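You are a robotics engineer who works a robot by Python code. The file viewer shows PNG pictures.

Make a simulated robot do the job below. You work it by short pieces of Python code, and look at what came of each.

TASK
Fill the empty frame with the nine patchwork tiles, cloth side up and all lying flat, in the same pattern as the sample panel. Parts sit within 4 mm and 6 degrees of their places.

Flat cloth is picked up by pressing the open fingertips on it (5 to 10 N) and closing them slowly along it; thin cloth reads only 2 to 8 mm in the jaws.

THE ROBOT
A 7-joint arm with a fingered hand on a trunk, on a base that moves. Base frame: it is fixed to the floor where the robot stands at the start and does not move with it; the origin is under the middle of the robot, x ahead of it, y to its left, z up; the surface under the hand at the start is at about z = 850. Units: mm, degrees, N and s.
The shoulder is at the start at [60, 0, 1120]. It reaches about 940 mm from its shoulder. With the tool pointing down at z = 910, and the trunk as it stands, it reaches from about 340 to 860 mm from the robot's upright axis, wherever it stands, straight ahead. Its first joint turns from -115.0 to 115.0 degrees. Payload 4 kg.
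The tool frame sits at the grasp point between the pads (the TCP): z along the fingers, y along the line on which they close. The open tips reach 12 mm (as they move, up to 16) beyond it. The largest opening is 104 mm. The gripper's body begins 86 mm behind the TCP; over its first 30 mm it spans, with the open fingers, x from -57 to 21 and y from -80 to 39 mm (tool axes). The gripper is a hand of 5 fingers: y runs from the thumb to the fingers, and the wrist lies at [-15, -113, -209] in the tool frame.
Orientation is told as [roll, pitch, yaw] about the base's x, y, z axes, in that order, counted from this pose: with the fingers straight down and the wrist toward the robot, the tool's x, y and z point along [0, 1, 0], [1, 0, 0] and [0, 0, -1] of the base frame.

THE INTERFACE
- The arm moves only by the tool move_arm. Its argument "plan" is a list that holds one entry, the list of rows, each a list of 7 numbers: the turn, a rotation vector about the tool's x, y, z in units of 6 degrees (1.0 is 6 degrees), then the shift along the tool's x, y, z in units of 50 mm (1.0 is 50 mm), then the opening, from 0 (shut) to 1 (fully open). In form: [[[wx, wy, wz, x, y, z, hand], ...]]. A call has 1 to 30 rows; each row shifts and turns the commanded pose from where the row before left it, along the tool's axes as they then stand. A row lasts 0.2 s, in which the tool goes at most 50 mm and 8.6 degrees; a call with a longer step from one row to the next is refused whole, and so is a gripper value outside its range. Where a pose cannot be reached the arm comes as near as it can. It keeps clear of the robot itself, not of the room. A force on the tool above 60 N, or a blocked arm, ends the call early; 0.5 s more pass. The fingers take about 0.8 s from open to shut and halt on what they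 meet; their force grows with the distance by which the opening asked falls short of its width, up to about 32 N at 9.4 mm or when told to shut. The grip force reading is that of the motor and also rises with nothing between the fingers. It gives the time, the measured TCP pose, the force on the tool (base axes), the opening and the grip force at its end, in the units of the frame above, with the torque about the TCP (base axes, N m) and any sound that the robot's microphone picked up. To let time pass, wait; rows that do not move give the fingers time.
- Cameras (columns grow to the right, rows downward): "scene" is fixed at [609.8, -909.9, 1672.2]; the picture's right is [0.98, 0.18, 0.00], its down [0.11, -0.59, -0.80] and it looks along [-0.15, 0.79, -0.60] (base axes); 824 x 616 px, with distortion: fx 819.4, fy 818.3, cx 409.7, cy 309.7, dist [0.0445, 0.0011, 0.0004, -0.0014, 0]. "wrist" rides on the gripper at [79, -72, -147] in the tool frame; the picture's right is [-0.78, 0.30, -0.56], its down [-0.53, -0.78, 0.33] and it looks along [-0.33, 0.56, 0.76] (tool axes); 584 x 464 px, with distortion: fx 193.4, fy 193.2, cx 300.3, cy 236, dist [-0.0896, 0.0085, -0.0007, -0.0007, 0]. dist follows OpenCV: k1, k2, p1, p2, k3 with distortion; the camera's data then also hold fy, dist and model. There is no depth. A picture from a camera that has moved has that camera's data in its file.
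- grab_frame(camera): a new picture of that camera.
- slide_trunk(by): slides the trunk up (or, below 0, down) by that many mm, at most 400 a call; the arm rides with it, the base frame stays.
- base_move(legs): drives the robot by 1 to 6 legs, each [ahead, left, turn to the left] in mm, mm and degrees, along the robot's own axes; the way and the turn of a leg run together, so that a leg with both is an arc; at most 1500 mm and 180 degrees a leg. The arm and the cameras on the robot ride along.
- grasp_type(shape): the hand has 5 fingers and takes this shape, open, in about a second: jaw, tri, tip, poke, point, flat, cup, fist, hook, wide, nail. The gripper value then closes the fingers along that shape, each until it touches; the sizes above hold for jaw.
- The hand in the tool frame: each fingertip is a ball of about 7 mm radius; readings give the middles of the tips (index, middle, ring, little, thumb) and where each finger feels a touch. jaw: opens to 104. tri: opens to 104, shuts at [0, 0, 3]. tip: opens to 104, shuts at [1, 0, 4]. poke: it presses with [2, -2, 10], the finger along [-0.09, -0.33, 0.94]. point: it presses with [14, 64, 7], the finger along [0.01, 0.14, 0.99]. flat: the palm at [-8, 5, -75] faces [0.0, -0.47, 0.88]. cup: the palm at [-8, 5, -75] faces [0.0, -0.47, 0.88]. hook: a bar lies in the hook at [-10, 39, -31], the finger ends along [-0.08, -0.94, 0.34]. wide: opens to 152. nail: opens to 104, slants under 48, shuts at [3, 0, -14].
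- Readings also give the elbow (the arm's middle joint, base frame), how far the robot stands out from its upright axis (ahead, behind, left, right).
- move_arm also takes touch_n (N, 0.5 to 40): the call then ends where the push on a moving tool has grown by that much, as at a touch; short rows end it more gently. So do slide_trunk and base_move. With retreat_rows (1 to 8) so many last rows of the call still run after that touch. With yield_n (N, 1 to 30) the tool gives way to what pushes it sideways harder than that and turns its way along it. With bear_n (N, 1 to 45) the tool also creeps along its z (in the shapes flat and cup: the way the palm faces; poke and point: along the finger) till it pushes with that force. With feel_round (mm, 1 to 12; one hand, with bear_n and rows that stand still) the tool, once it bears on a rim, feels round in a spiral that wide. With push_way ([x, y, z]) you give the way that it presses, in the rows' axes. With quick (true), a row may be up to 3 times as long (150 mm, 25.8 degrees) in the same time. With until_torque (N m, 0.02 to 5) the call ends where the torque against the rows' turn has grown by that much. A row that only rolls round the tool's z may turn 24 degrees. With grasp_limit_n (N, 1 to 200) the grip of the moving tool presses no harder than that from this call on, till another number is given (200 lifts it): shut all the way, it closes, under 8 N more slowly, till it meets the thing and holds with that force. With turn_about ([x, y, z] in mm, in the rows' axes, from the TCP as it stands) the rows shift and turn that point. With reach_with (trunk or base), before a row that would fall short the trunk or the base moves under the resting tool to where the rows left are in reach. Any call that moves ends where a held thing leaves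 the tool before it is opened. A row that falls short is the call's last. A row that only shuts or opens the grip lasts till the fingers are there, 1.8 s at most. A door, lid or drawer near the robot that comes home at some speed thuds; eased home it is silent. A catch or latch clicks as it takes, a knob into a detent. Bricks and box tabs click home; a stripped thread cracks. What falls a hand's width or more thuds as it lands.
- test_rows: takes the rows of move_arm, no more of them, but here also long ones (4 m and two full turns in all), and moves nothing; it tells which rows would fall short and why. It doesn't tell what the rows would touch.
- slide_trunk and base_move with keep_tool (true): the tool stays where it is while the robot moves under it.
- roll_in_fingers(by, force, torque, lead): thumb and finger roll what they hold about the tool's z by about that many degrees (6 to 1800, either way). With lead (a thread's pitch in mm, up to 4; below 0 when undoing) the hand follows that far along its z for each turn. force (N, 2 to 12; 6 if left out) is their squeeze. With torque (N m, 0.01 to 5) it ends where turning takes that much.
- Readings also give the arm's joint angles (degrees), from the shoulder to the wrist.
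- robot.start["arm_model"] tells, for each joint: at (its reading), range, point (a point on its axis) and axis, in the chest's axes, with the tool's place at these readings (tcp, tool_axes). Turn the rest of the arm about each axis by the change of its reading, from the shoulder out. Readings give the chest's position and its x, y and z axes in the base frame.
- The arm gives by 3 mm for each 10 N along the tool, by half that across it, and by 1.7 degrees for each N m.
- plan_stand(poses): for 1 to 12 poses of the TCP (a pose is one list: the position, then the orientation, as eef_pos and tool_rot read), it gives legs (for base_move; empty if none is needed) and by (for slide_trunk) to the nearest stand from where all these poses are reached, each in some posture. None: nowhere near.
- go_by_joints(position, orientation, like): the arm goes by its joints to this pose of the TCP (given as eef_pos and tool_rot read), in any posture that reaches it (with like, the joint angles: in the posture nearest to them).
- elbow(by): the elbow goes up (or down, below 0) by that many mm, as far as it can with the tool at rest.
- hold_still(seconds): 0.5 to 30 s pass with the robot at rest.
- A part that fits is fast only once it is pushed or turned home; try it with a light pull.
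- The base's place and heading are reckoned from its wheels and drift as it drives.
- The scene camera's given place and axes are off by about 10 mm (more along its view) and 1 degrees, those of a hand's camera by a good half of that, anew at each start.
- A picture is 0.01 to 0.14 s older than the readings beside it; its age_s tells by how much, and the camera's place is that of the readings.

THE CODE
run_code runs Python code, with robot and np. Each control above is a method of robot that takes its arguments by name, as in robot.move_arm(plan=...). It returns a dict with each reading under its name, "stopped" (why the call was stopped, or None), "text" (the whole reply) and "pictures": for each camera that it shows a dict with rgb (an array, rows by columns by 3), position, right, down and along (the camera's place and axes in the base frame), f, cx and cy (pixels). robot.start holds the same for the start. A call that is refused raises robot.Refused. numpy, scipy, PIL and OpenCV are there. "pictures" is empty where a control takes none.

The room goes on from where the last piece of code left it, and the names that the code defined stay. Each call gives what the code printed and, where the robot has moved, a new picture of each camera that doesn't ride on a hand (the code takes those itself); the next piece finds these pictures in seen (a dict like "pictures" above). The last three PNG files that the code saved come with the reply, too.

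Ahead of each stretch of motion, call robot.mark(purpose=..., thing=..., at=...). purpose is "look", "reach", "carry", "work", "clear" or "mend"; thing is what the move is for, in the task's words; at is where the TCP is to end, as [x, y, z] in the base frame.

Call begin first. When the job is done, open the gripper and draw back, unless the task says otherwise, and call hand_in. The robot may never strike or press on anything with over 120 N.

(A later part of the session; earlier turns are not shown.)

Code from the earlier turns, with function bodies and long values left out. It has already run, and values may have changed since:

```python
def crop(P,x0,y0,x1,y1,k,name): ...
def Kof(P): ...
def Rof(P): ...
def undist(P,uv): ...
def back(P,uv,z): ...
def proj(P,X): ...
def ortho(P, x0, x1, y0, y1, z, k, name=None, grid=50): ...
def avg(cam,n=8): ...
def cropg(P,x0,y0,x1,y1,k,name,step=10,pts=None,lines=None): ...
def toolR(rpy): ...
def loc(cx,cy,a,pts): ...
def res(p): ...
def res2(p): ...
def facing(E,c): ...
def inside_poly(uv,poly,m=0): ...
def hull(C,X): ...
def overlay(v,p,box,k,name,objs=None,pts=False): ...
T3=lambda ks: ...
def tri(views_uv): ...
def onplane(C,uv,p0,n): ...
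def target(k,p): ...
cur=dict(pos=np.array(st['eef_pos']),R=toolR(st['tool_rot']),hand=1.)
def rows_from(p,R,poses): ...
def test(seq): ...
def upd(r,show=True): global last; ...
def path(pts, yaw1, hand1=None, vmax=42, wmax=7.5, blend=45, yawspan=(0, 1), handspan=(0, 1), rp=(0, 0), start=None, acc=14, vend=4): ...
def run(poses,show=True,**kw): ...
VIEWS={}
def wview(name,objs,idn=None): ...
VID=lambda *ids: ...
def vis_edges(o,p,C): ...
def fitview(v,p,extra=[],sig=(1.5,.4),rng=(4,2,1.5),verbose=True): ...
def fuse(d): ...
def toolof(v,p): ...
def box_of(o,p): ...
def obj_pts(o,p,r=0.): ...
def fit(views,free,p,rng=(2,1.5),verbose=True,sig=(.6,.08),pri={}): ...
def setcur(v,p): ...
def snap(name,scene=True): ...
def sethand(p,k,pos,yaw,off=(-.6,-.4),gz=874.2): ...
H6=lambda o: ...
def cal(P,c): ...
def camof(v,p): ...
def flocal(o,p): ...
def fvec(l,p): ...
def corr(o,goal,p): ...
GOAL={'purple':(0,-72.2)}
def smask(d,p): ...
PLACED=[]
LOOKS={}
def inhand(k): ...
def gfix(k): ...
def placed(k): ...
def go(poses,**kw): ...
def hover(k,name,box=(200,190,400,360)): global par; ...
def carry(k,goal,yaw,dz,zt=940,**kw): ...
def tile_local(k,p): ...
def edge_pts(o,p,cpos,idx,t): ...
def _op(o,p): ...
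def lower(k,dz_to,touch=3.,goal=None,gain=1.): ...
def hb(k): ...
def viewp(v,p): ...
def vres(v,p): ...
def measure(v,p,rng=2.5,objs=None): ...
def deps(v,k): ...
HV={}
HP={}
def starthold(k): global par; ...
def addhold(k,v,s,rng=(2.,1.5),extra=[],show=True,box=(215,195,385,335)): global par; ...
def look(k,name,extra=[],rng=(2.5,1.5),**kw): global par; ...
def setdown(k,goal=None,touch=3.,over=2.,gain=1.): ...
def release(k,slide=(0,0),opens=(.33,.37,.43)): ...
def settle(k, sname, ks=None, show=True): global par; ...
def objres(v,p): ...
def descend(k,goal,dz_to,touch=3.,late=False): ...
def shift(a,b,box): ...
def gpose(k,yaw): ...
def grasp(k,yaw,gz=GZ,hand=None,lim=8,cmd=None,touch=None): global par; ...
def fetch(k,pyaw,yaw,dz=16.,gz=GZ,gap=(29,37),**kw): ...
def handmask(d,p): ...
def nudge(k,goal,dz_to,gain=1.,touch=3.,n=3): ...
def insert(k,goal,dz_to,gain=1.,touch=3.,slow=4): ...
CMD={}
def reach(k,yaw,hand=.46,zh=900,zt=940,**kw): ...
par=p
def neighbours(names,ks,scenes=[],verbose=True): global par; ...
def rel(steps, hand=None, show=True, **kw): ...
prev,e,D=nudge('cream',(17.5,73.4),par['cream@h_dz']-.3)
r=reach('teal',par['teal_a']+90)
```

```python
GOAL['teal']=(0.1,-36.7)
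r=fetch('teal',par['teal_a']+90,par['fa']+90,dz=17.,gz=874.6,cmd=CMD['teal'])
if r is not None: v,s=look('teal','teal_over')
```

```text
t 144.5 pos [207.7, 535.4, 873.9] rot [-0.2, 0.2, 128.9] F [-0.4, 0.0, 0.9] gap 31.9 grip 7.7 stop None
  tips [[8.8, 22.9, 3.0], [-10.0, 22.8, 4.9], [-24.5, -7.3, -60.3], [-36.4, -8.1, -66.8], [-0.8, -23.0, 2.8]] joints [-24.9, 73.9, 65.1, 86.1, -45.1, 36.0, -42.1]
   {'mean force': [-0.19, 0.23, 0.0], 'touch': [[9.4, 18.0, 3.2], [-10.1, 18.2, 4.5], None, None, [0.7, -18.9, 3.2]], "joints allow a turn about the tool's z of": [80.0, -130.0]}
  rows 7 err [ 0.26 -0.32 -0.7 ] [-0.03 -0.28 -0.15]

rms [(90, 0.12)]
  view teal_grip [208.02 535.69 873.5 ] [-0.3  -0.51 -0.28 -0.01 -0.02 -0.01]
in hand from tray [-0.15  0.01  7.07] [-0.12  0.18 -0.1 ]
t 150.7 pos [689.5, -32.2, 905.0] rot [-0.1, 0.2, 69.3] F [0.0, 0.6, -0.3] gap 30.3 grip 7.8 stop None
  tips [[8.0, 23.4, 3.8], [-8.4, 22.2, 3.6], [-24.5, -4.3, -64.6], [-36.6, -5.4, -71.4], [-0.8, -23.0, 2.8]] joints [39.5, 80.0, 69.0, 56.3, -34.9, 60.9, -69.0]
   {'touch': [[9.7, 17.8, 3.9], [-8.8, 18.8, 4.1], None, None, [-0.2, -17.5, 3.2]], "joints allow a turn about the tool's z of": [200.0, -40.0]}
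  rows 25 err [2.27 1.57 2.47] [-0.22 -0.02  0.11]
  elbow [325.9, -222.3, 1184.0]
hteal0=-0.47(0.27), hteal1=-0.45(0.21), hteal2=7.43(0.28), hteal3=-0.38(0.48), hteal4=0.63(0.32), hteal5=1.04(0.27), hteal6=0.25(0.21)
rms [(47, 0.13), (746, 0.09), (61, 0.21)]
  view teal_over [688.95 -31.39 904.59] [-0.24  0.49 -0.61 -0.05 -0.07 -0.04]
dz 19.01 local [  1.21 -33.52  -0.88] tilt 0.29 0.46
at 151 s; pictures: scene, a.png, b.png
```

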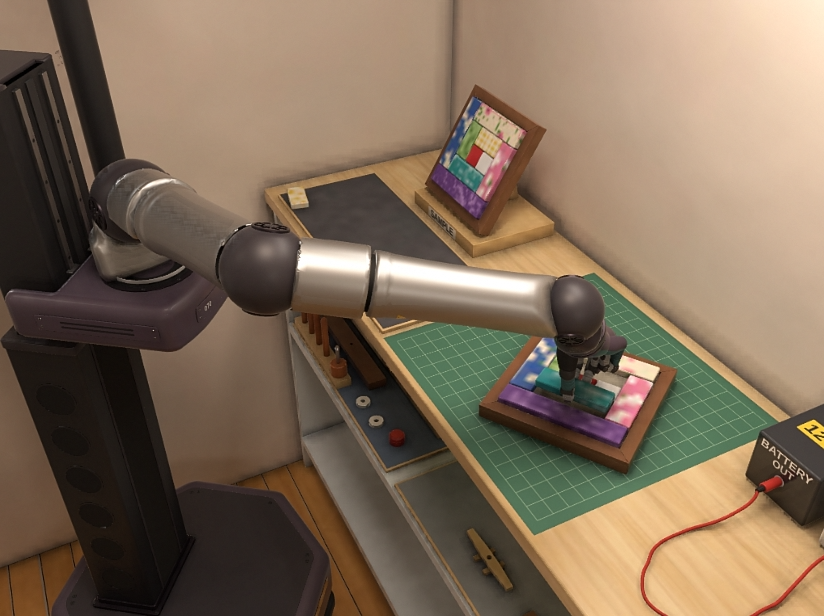

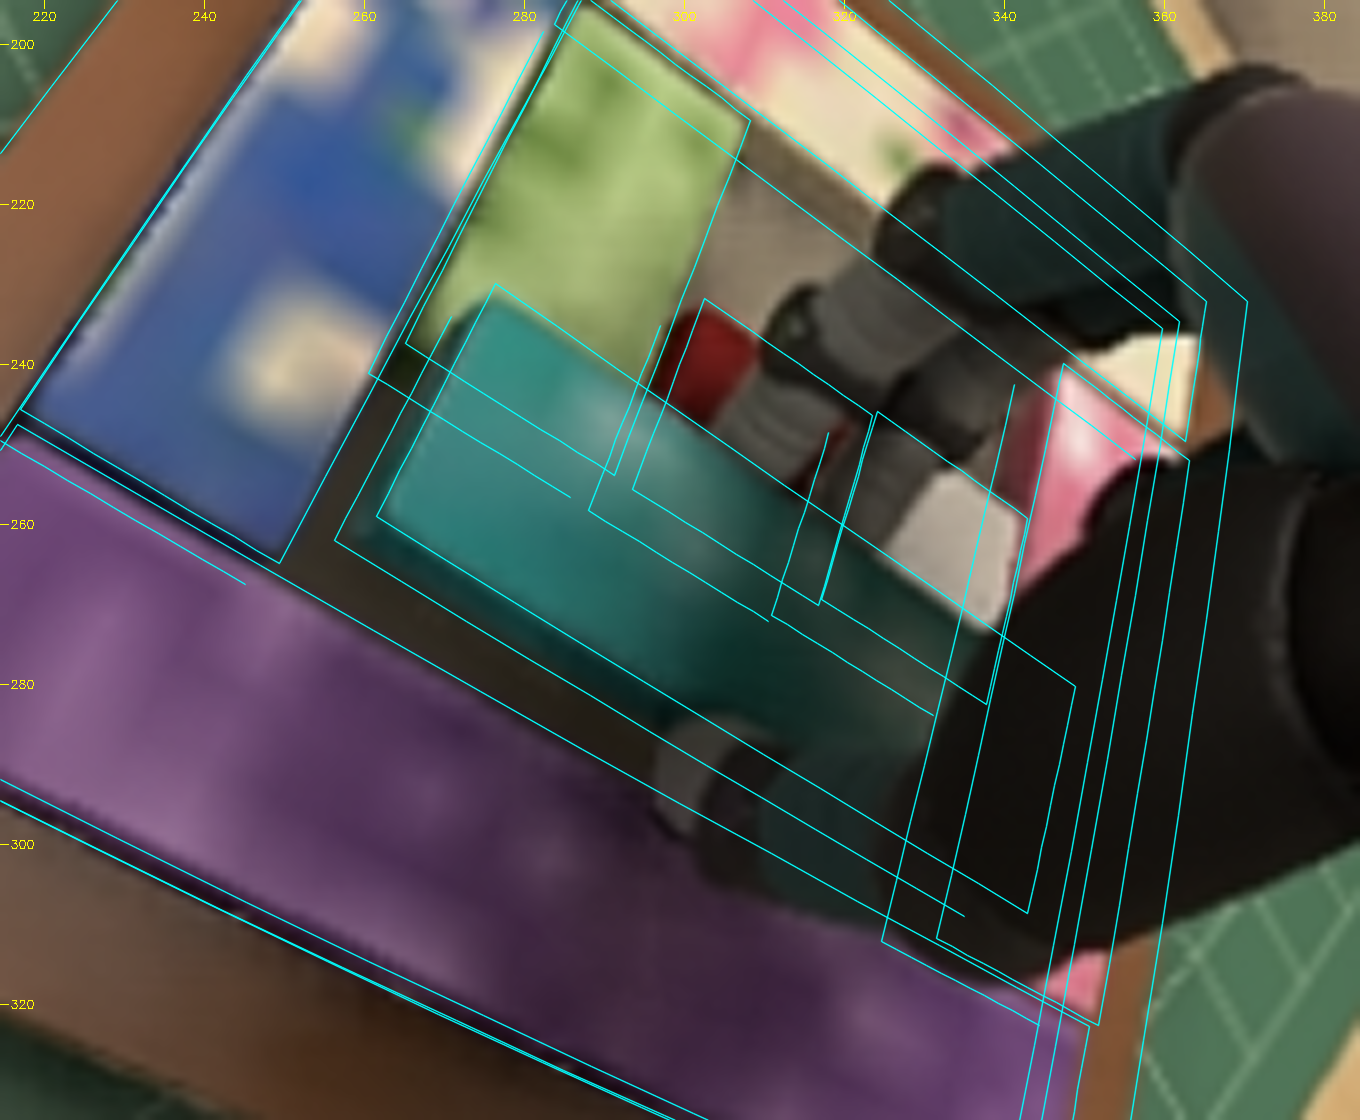

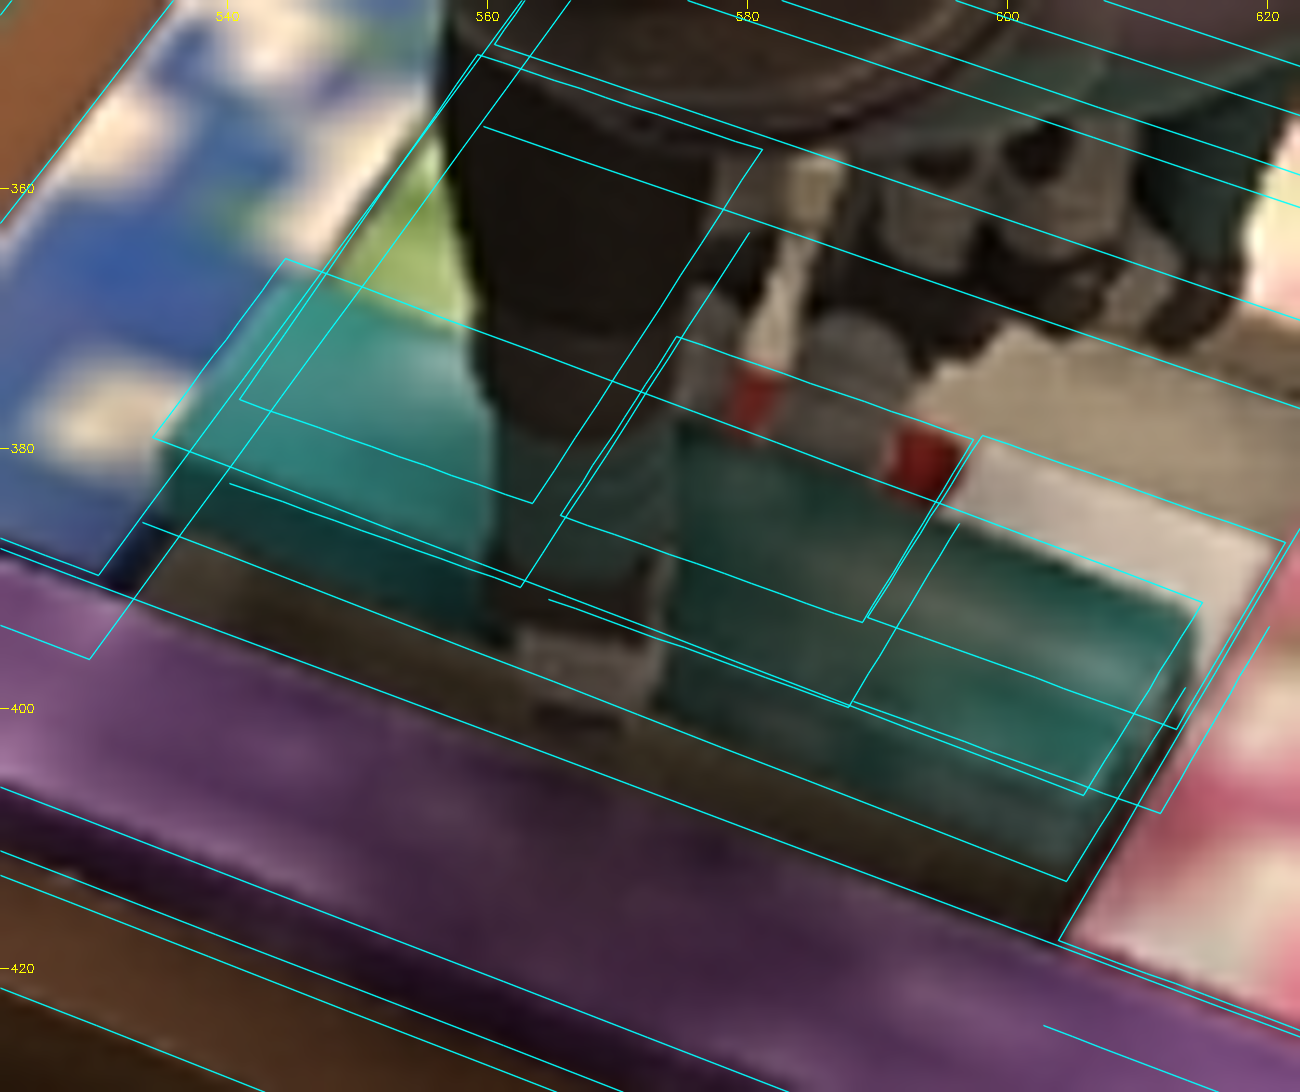

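```python
prev,e,D=nudge('teal',GOAL['teal'],15.2,gain=.65)
print(e,D)
v,s=look('teal','teal_over2')
```

```text
teal@h local [  1.21 -33.52  -0.88] error to fix [-1.11 -3.18  0.88]
t 151.8 pos [688.6, -31.8, 900.4] rot [0.0, 0.1, 70.1] F [0.9, 0.2, 0.7] gap 29.9 grip 7.8 stop None
  tips [[8.0, 23.4, 3.8], [-8.4, 22.2, 3.6], [-24.5, -4.3, -64.6], [-36.6, -5.4, -71.4], [-0.8, -23.0, 2.8]] joints [39.4, 80.5, 69.0, 55.9, -34.9, 61.5, -70.0]
   {'touch': [[8.8, 18.6, 4.0], [-8.9, 17.6, 3.9], None, None, [-0.8, -18.0, 3.0]], "joints allow a turn about the tool's z of": [200.0, -40.0]}
  rows 3 err [ 1.06  1.26 -0.38] [ 0.05  0.16 -0.13]
[-1.41 -1.68  0.88] 3.8106134259738162
hteal0=-0.58(0.22), hteal1=-0.43(0.18), hteal2=7.47(0.23), hteal3=-0.30(0.38), hteal4=0.69(0.29), hteal5=1.01(0.25), hteal6=0.25(0.19)
rms [(47, 0.13), (746, 0.09), (61, 0.2), (741, 0.08), (65, 0.25)]
  view teal_over2 [687.43 -31.71 900.96] [-1.61  0.41 -0.08 -0.01  0.06  0.02]
dz 15.34 local [  0.01 -34.34   0.06] tilt 0.17 0.66
at 152 s; pictures: scene, a.png, b.png
```

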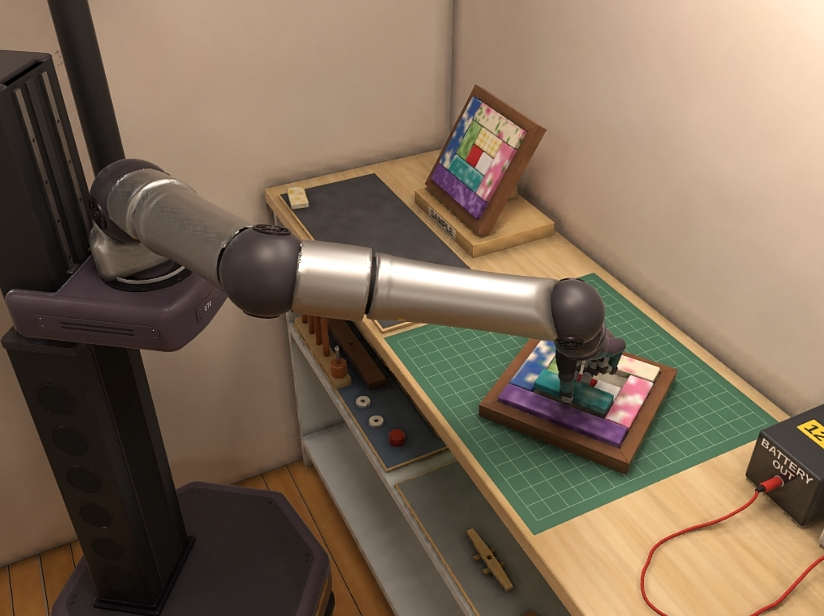

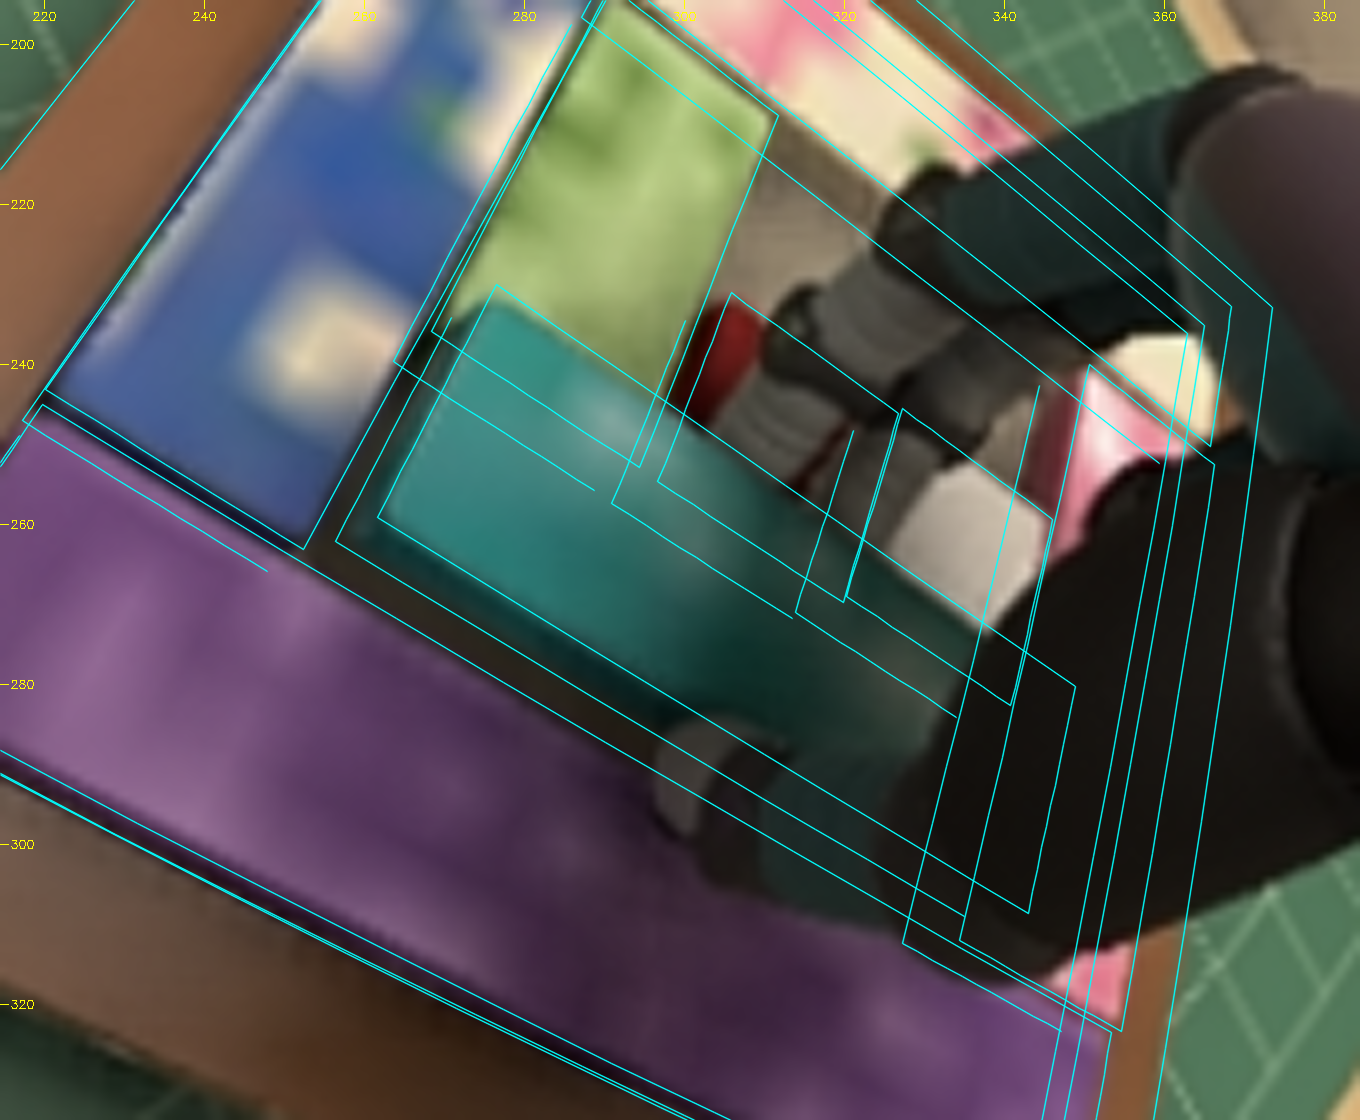

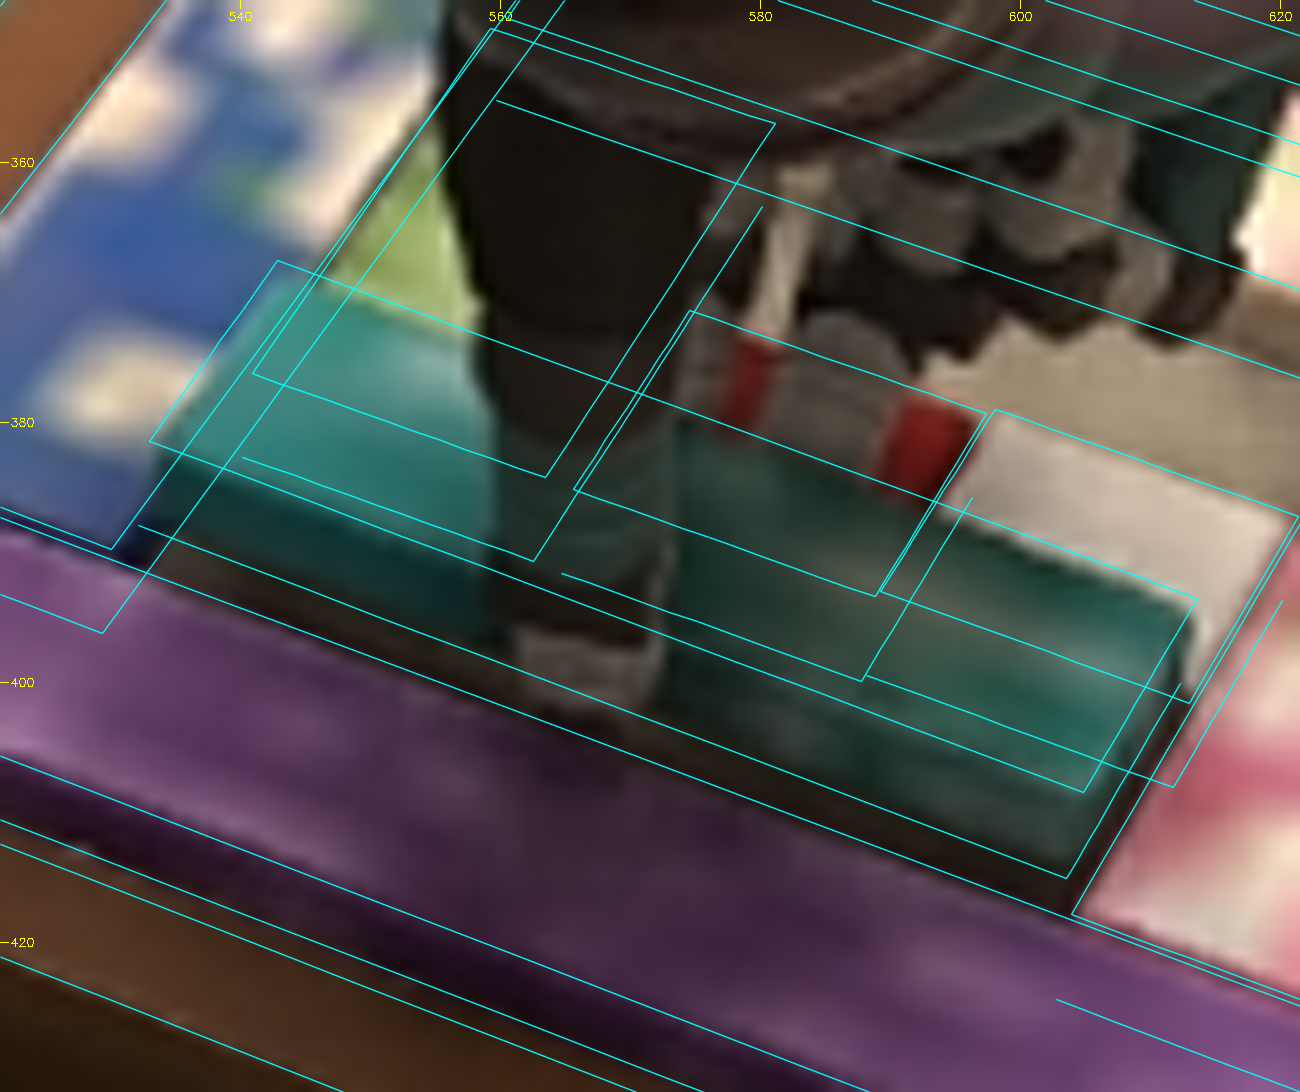

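```python
prev,e,D=nudge('teal',(0.3,-36.6),13.9,gain=.95)
print(e,D)
v,s=look('teal','teal_over3')
```

```text
teal@h local [  0.01 -34.34   0.06] error to fix [ 0.29 -2.26 -0.06]
t 152.8 pos [686.9, -35.1, 898.7] rot [0.0, 0.1, 70.1] F [-0.8, 0.1, 0.1] gap 29.5 grip 8.0 stop None
  tips [[8.0, 23.4, 3.8], [-8.4, 22.2, 3.6], [-24.5, -4.3, -64.6], [-36.6, -5.4, -71.4], [-1.0, -23.7, 2.7]] joints [39.6, 80.6, 68.9, 56.0, -34.9, 61.4, -70.3]
   {'touch': [[9.2, 18.0, 4.2], [-9.8, 18.7, 3.2], None, None, [-0.9, -17.6, 1.9]], "joints allow a turn about the tool's z of": [200.0, -40.0]}
  rows 3 err [-0.03 -1.28 -0.82] [ 0.03  0.03 -0.1 ]
[-0.5  -2.11 -0.06] 1.4361336011359978
hteal0=-0.70(0.19), hteal1=-0.47(0.17), hteal2=7.48(0.21), hteal3=-0.43(0.34), hteal4=0.58(0.28), hteal5=0.84(0.24), hteal6=0.41(0.19)
rms [(47, 0.08), (746, 0.09), (61, 0.24), (741, 0.08), (65, 0.26), (740, 0.09), (45, 0.25)]
  view teal_over3 [686.68 -33.83 899.33] [ 0.06  0.65  0.14 -0.08 -0.05  0.  ]
dz 13.7 local [  0.18 -36.62   0.21] tilt 0.33 0.52
at 153 s; pictures: scene, a.png, b.png
```

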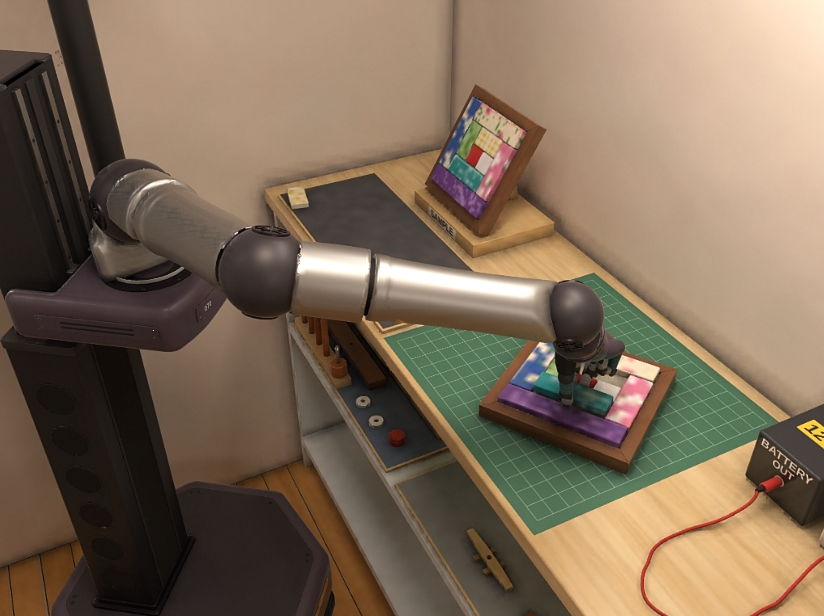

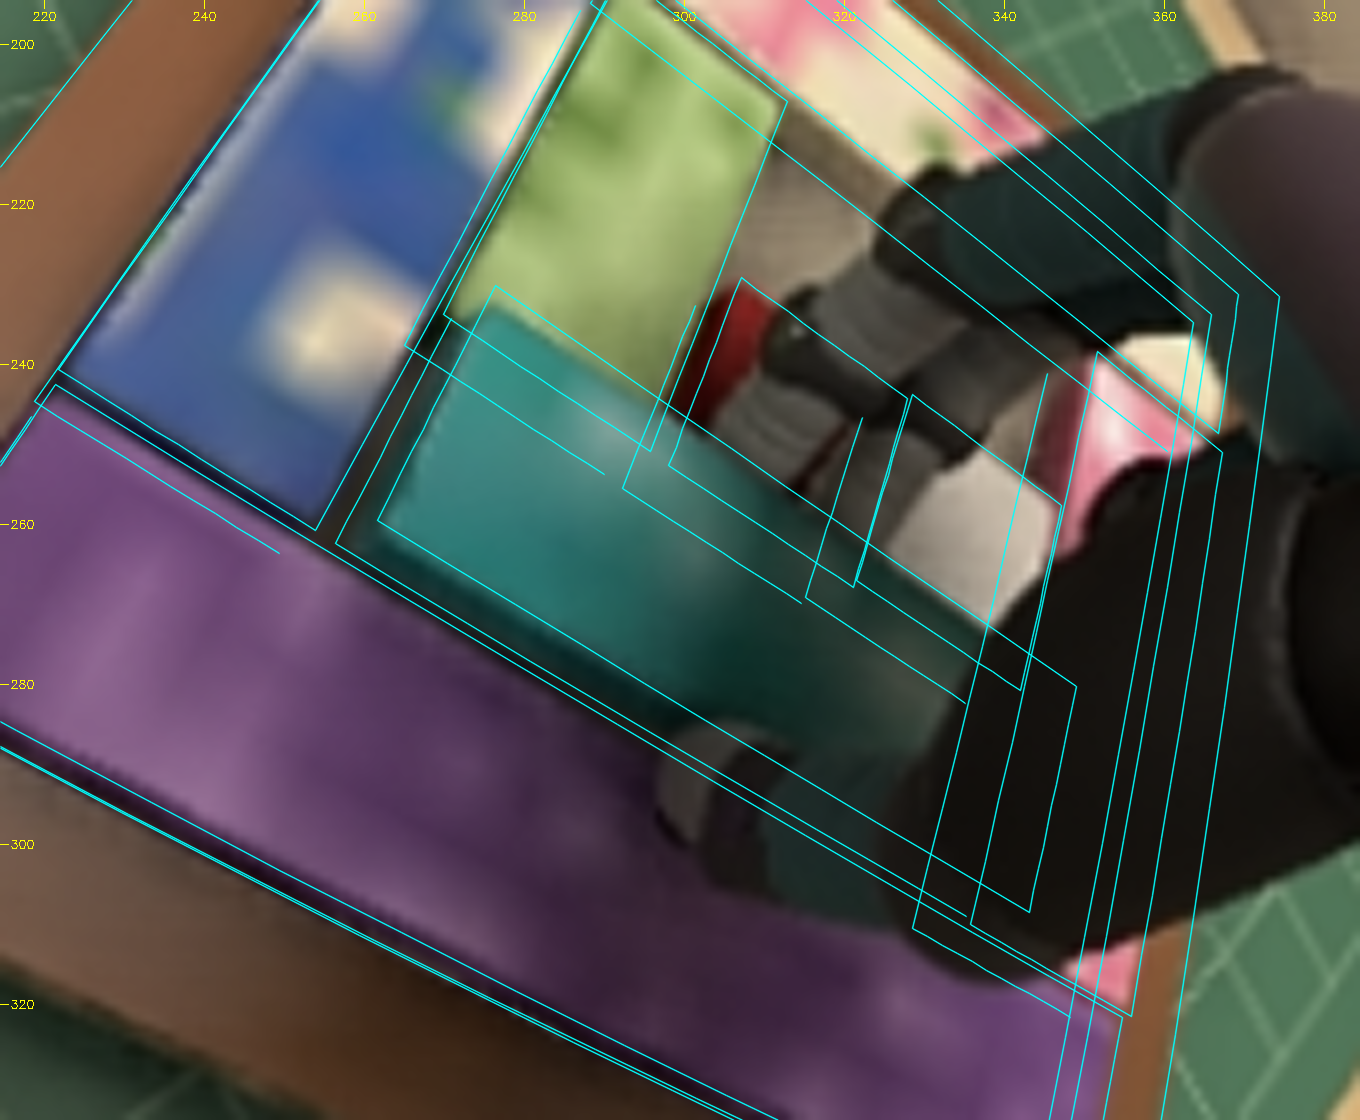

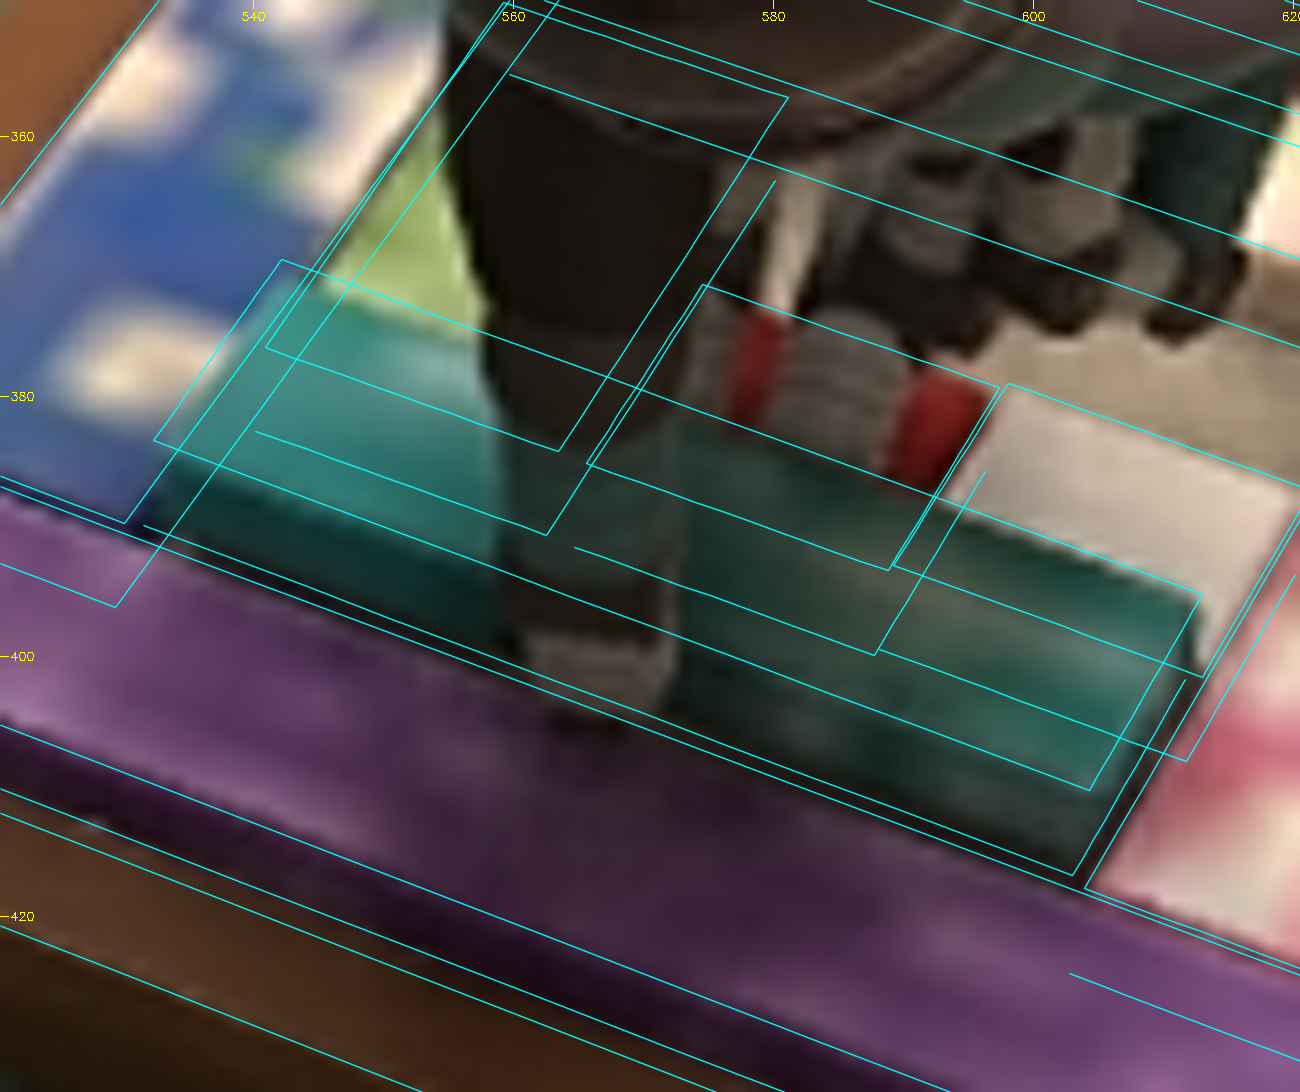

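```python
from PIL import Image
import cv2
ims=[]
for n in ['teal_over','teal_over2','teal_over3']:
    P=LOOKS[n][0]['P']; im=P['rgb'][215:320,245:350]
    ims.append(cv2.resize(np.asarray(im).astype(np.uint8),None,fx=6,fy=6,interpolation=cv2.INTER_CUBIC))
Image.fromarray(np.hstack(ims)).save('c.png')
print(HP['teal'])
```

```text
{'hteal0': (np.float64(-0.1459282747937652), 0.4), 'hteal1': (-0.8, 0.5), 'hteal2': (np.float64(7.372587148639472), 0.4), 'hteal3': (np.float64(-0.11576326975796786), 1.0), 'hteal4': (np.float64(0.1810861441436124), 0.4), 'hteal5': (np.float64(-0.0495849778919579), 0.6), 'hteal6': (0.3, 0.3)}
at 153 s; pictures: c.png
```

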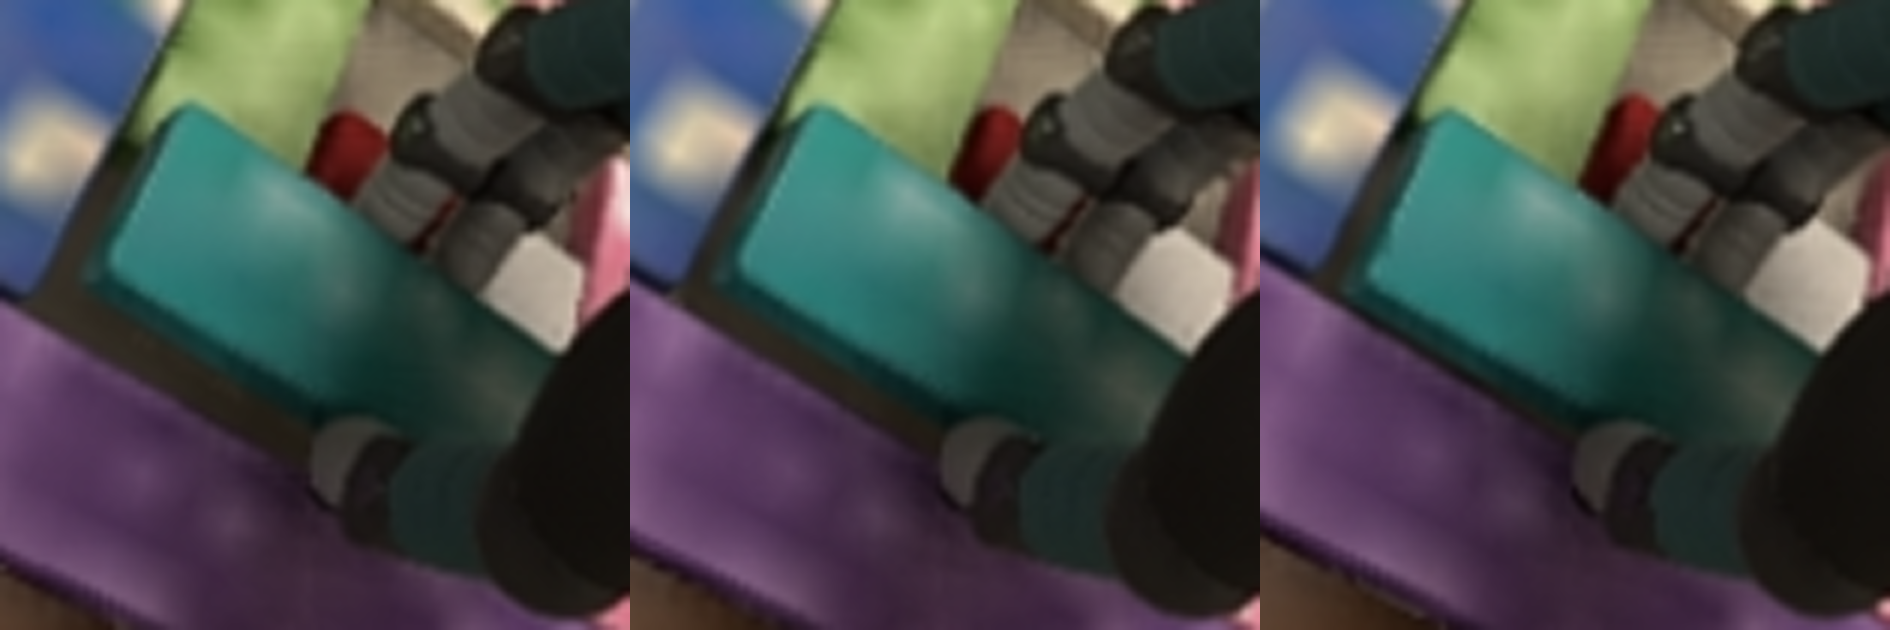

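```python
k='teal'
HV[k]=[]
HP[k]={'hteal0':(par['hteal0'],.5),'hteal1':(-.9,.8),'hteal2':(7.5,.4),'hteal3':(-.3,1.5),'hteal4':(.5,.8),'hteal5':(.6,1.2)}
par.pop('hteal6',None)
v,s=LOOKS['teal_over3']
addhold(k,v,s,rng=(2.,1.5))
```

```text
hteal0=-1.12(0.32), hteal1=-0.55(0.26), hteal2=7.61(0.32), hteal3=-0.58(0.61), hteal4=0.39(0.55), hteal5=0.03(0.48)
rms [(730, 0.08), (47, 0.13)]
  view teal_over3 [686.69 -33.82 899.34] [ 0.06  0.66  0.15 -0.09 -0.04  0.  ]
dz 13.57 local [  0.61 -36.69   1.02] tilt 0.48 0.32
at 153 s; pictures: a.png, b.png
```

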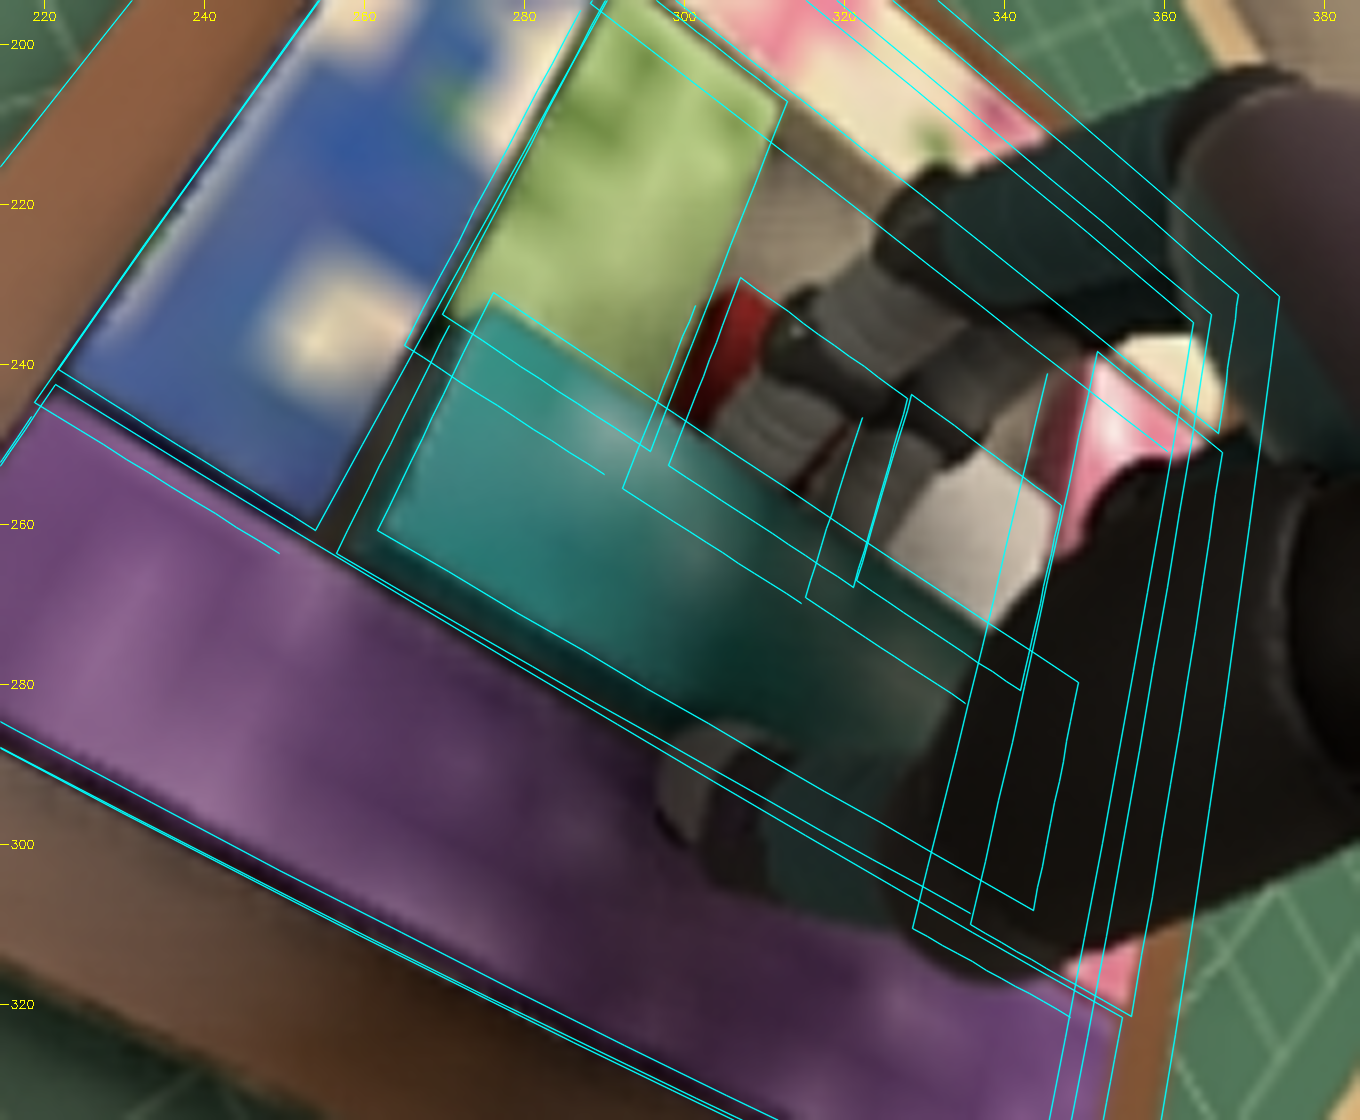

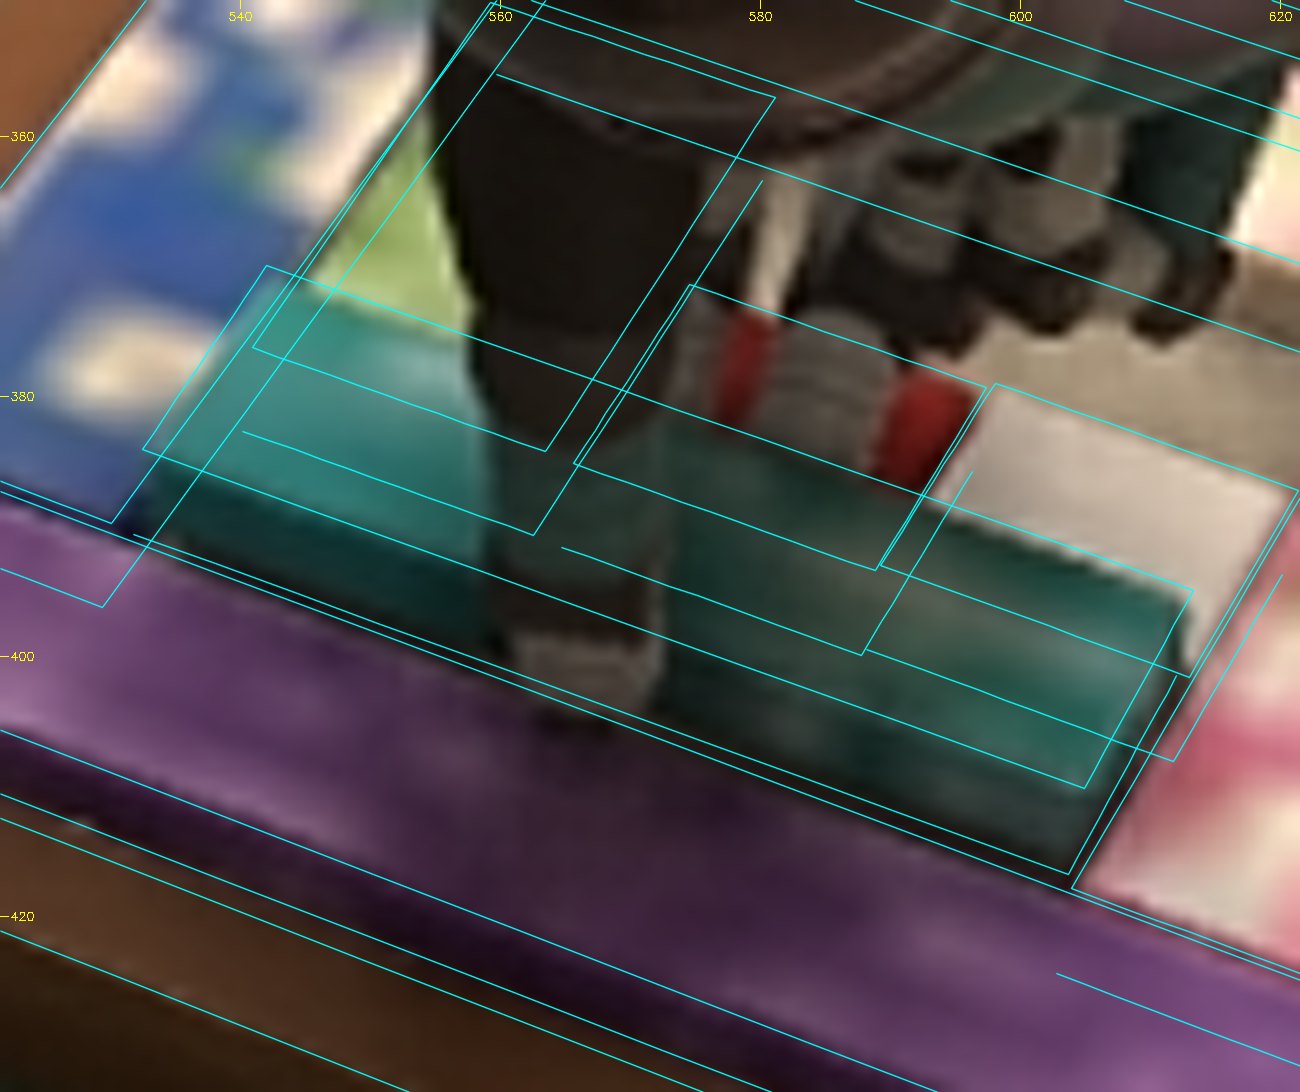

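```python
e=fvec((-0.1,0.35),par)
steps=[(e[0]*.6,e[1]*.6,0,-.45),(e[0]*.4,e[1]*.4,-.2,-.3)]+[(0,0,-.8,0)]*6
r=rel(steps,hand=0.,touch_n=3.); print(r['moment'])
HV[k]=[]
HP[k]={'hteal0':(par['hteal0'],.5),'hteal1':(par['hteal1'],.8),'hteal2':(7.6,.5),'hteal3':(-.5,2.),'hteal4':(.4,1.5),'hteal5':(0.,1.2)}
v,s=look('teal','teal_in')
```

```text
t 155.2 pos [687.9, -34.3, 896.4] rot [0.1, 0.2, 69.8] F [0.2, 0.1, 0.2] gap 29.6 grip 8.1 stop stopped in row 8: the force on the tool changed by as much as was asked; the commanded pose now lies on the row's line, as far along as the tool got
  tips [[8.0, 23.4, 3.8], [-8.4, 22.2, 3.6], [-24.5, -4.3, -64.6], [-36.6, -5.4, -71.4], [0.0, -23.8, 3.9]] joints [39.6, 80.7, 68.6, 56.1, -34.8, 61.0, -70.0]
   {'touch': [[9.3, 18.3, 3.1], [-8.8, 16.8, 3.8], None, None, [0.3, -19.1, 4.2]], "joints allow a turn about the tool's z of": [200.0, -40.0], 'stopped in row 8': "the force on the tool changed by as much as was asked; the commanded pose now lies on the row's line, as far along as the tool got"}
  rows 8 err [ 1.18 -0.84  2.06] [-0.04  0.19  0.32]
[-0.01, -0.01, 0.01]
hteal0=-0.66(0.22), hteal1=-0.40(0.30), hteal2=8.04(0.35), hteal3=-1.51(0.63), hteal4=0.86(0.54), hteal5=1.09(0.48)
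rms [(739, 0.08), (59, 0.25)]
  view teal_in [687.15 -33.96 896.87] [-0.9   0.73  0.2  -0.02  0.04  0.02]
dz 10.68 local [  0.6  -36.52  -0.49] tilt 1.34 0.9
at 155 s; pictures: scene, a.png, b.png
```

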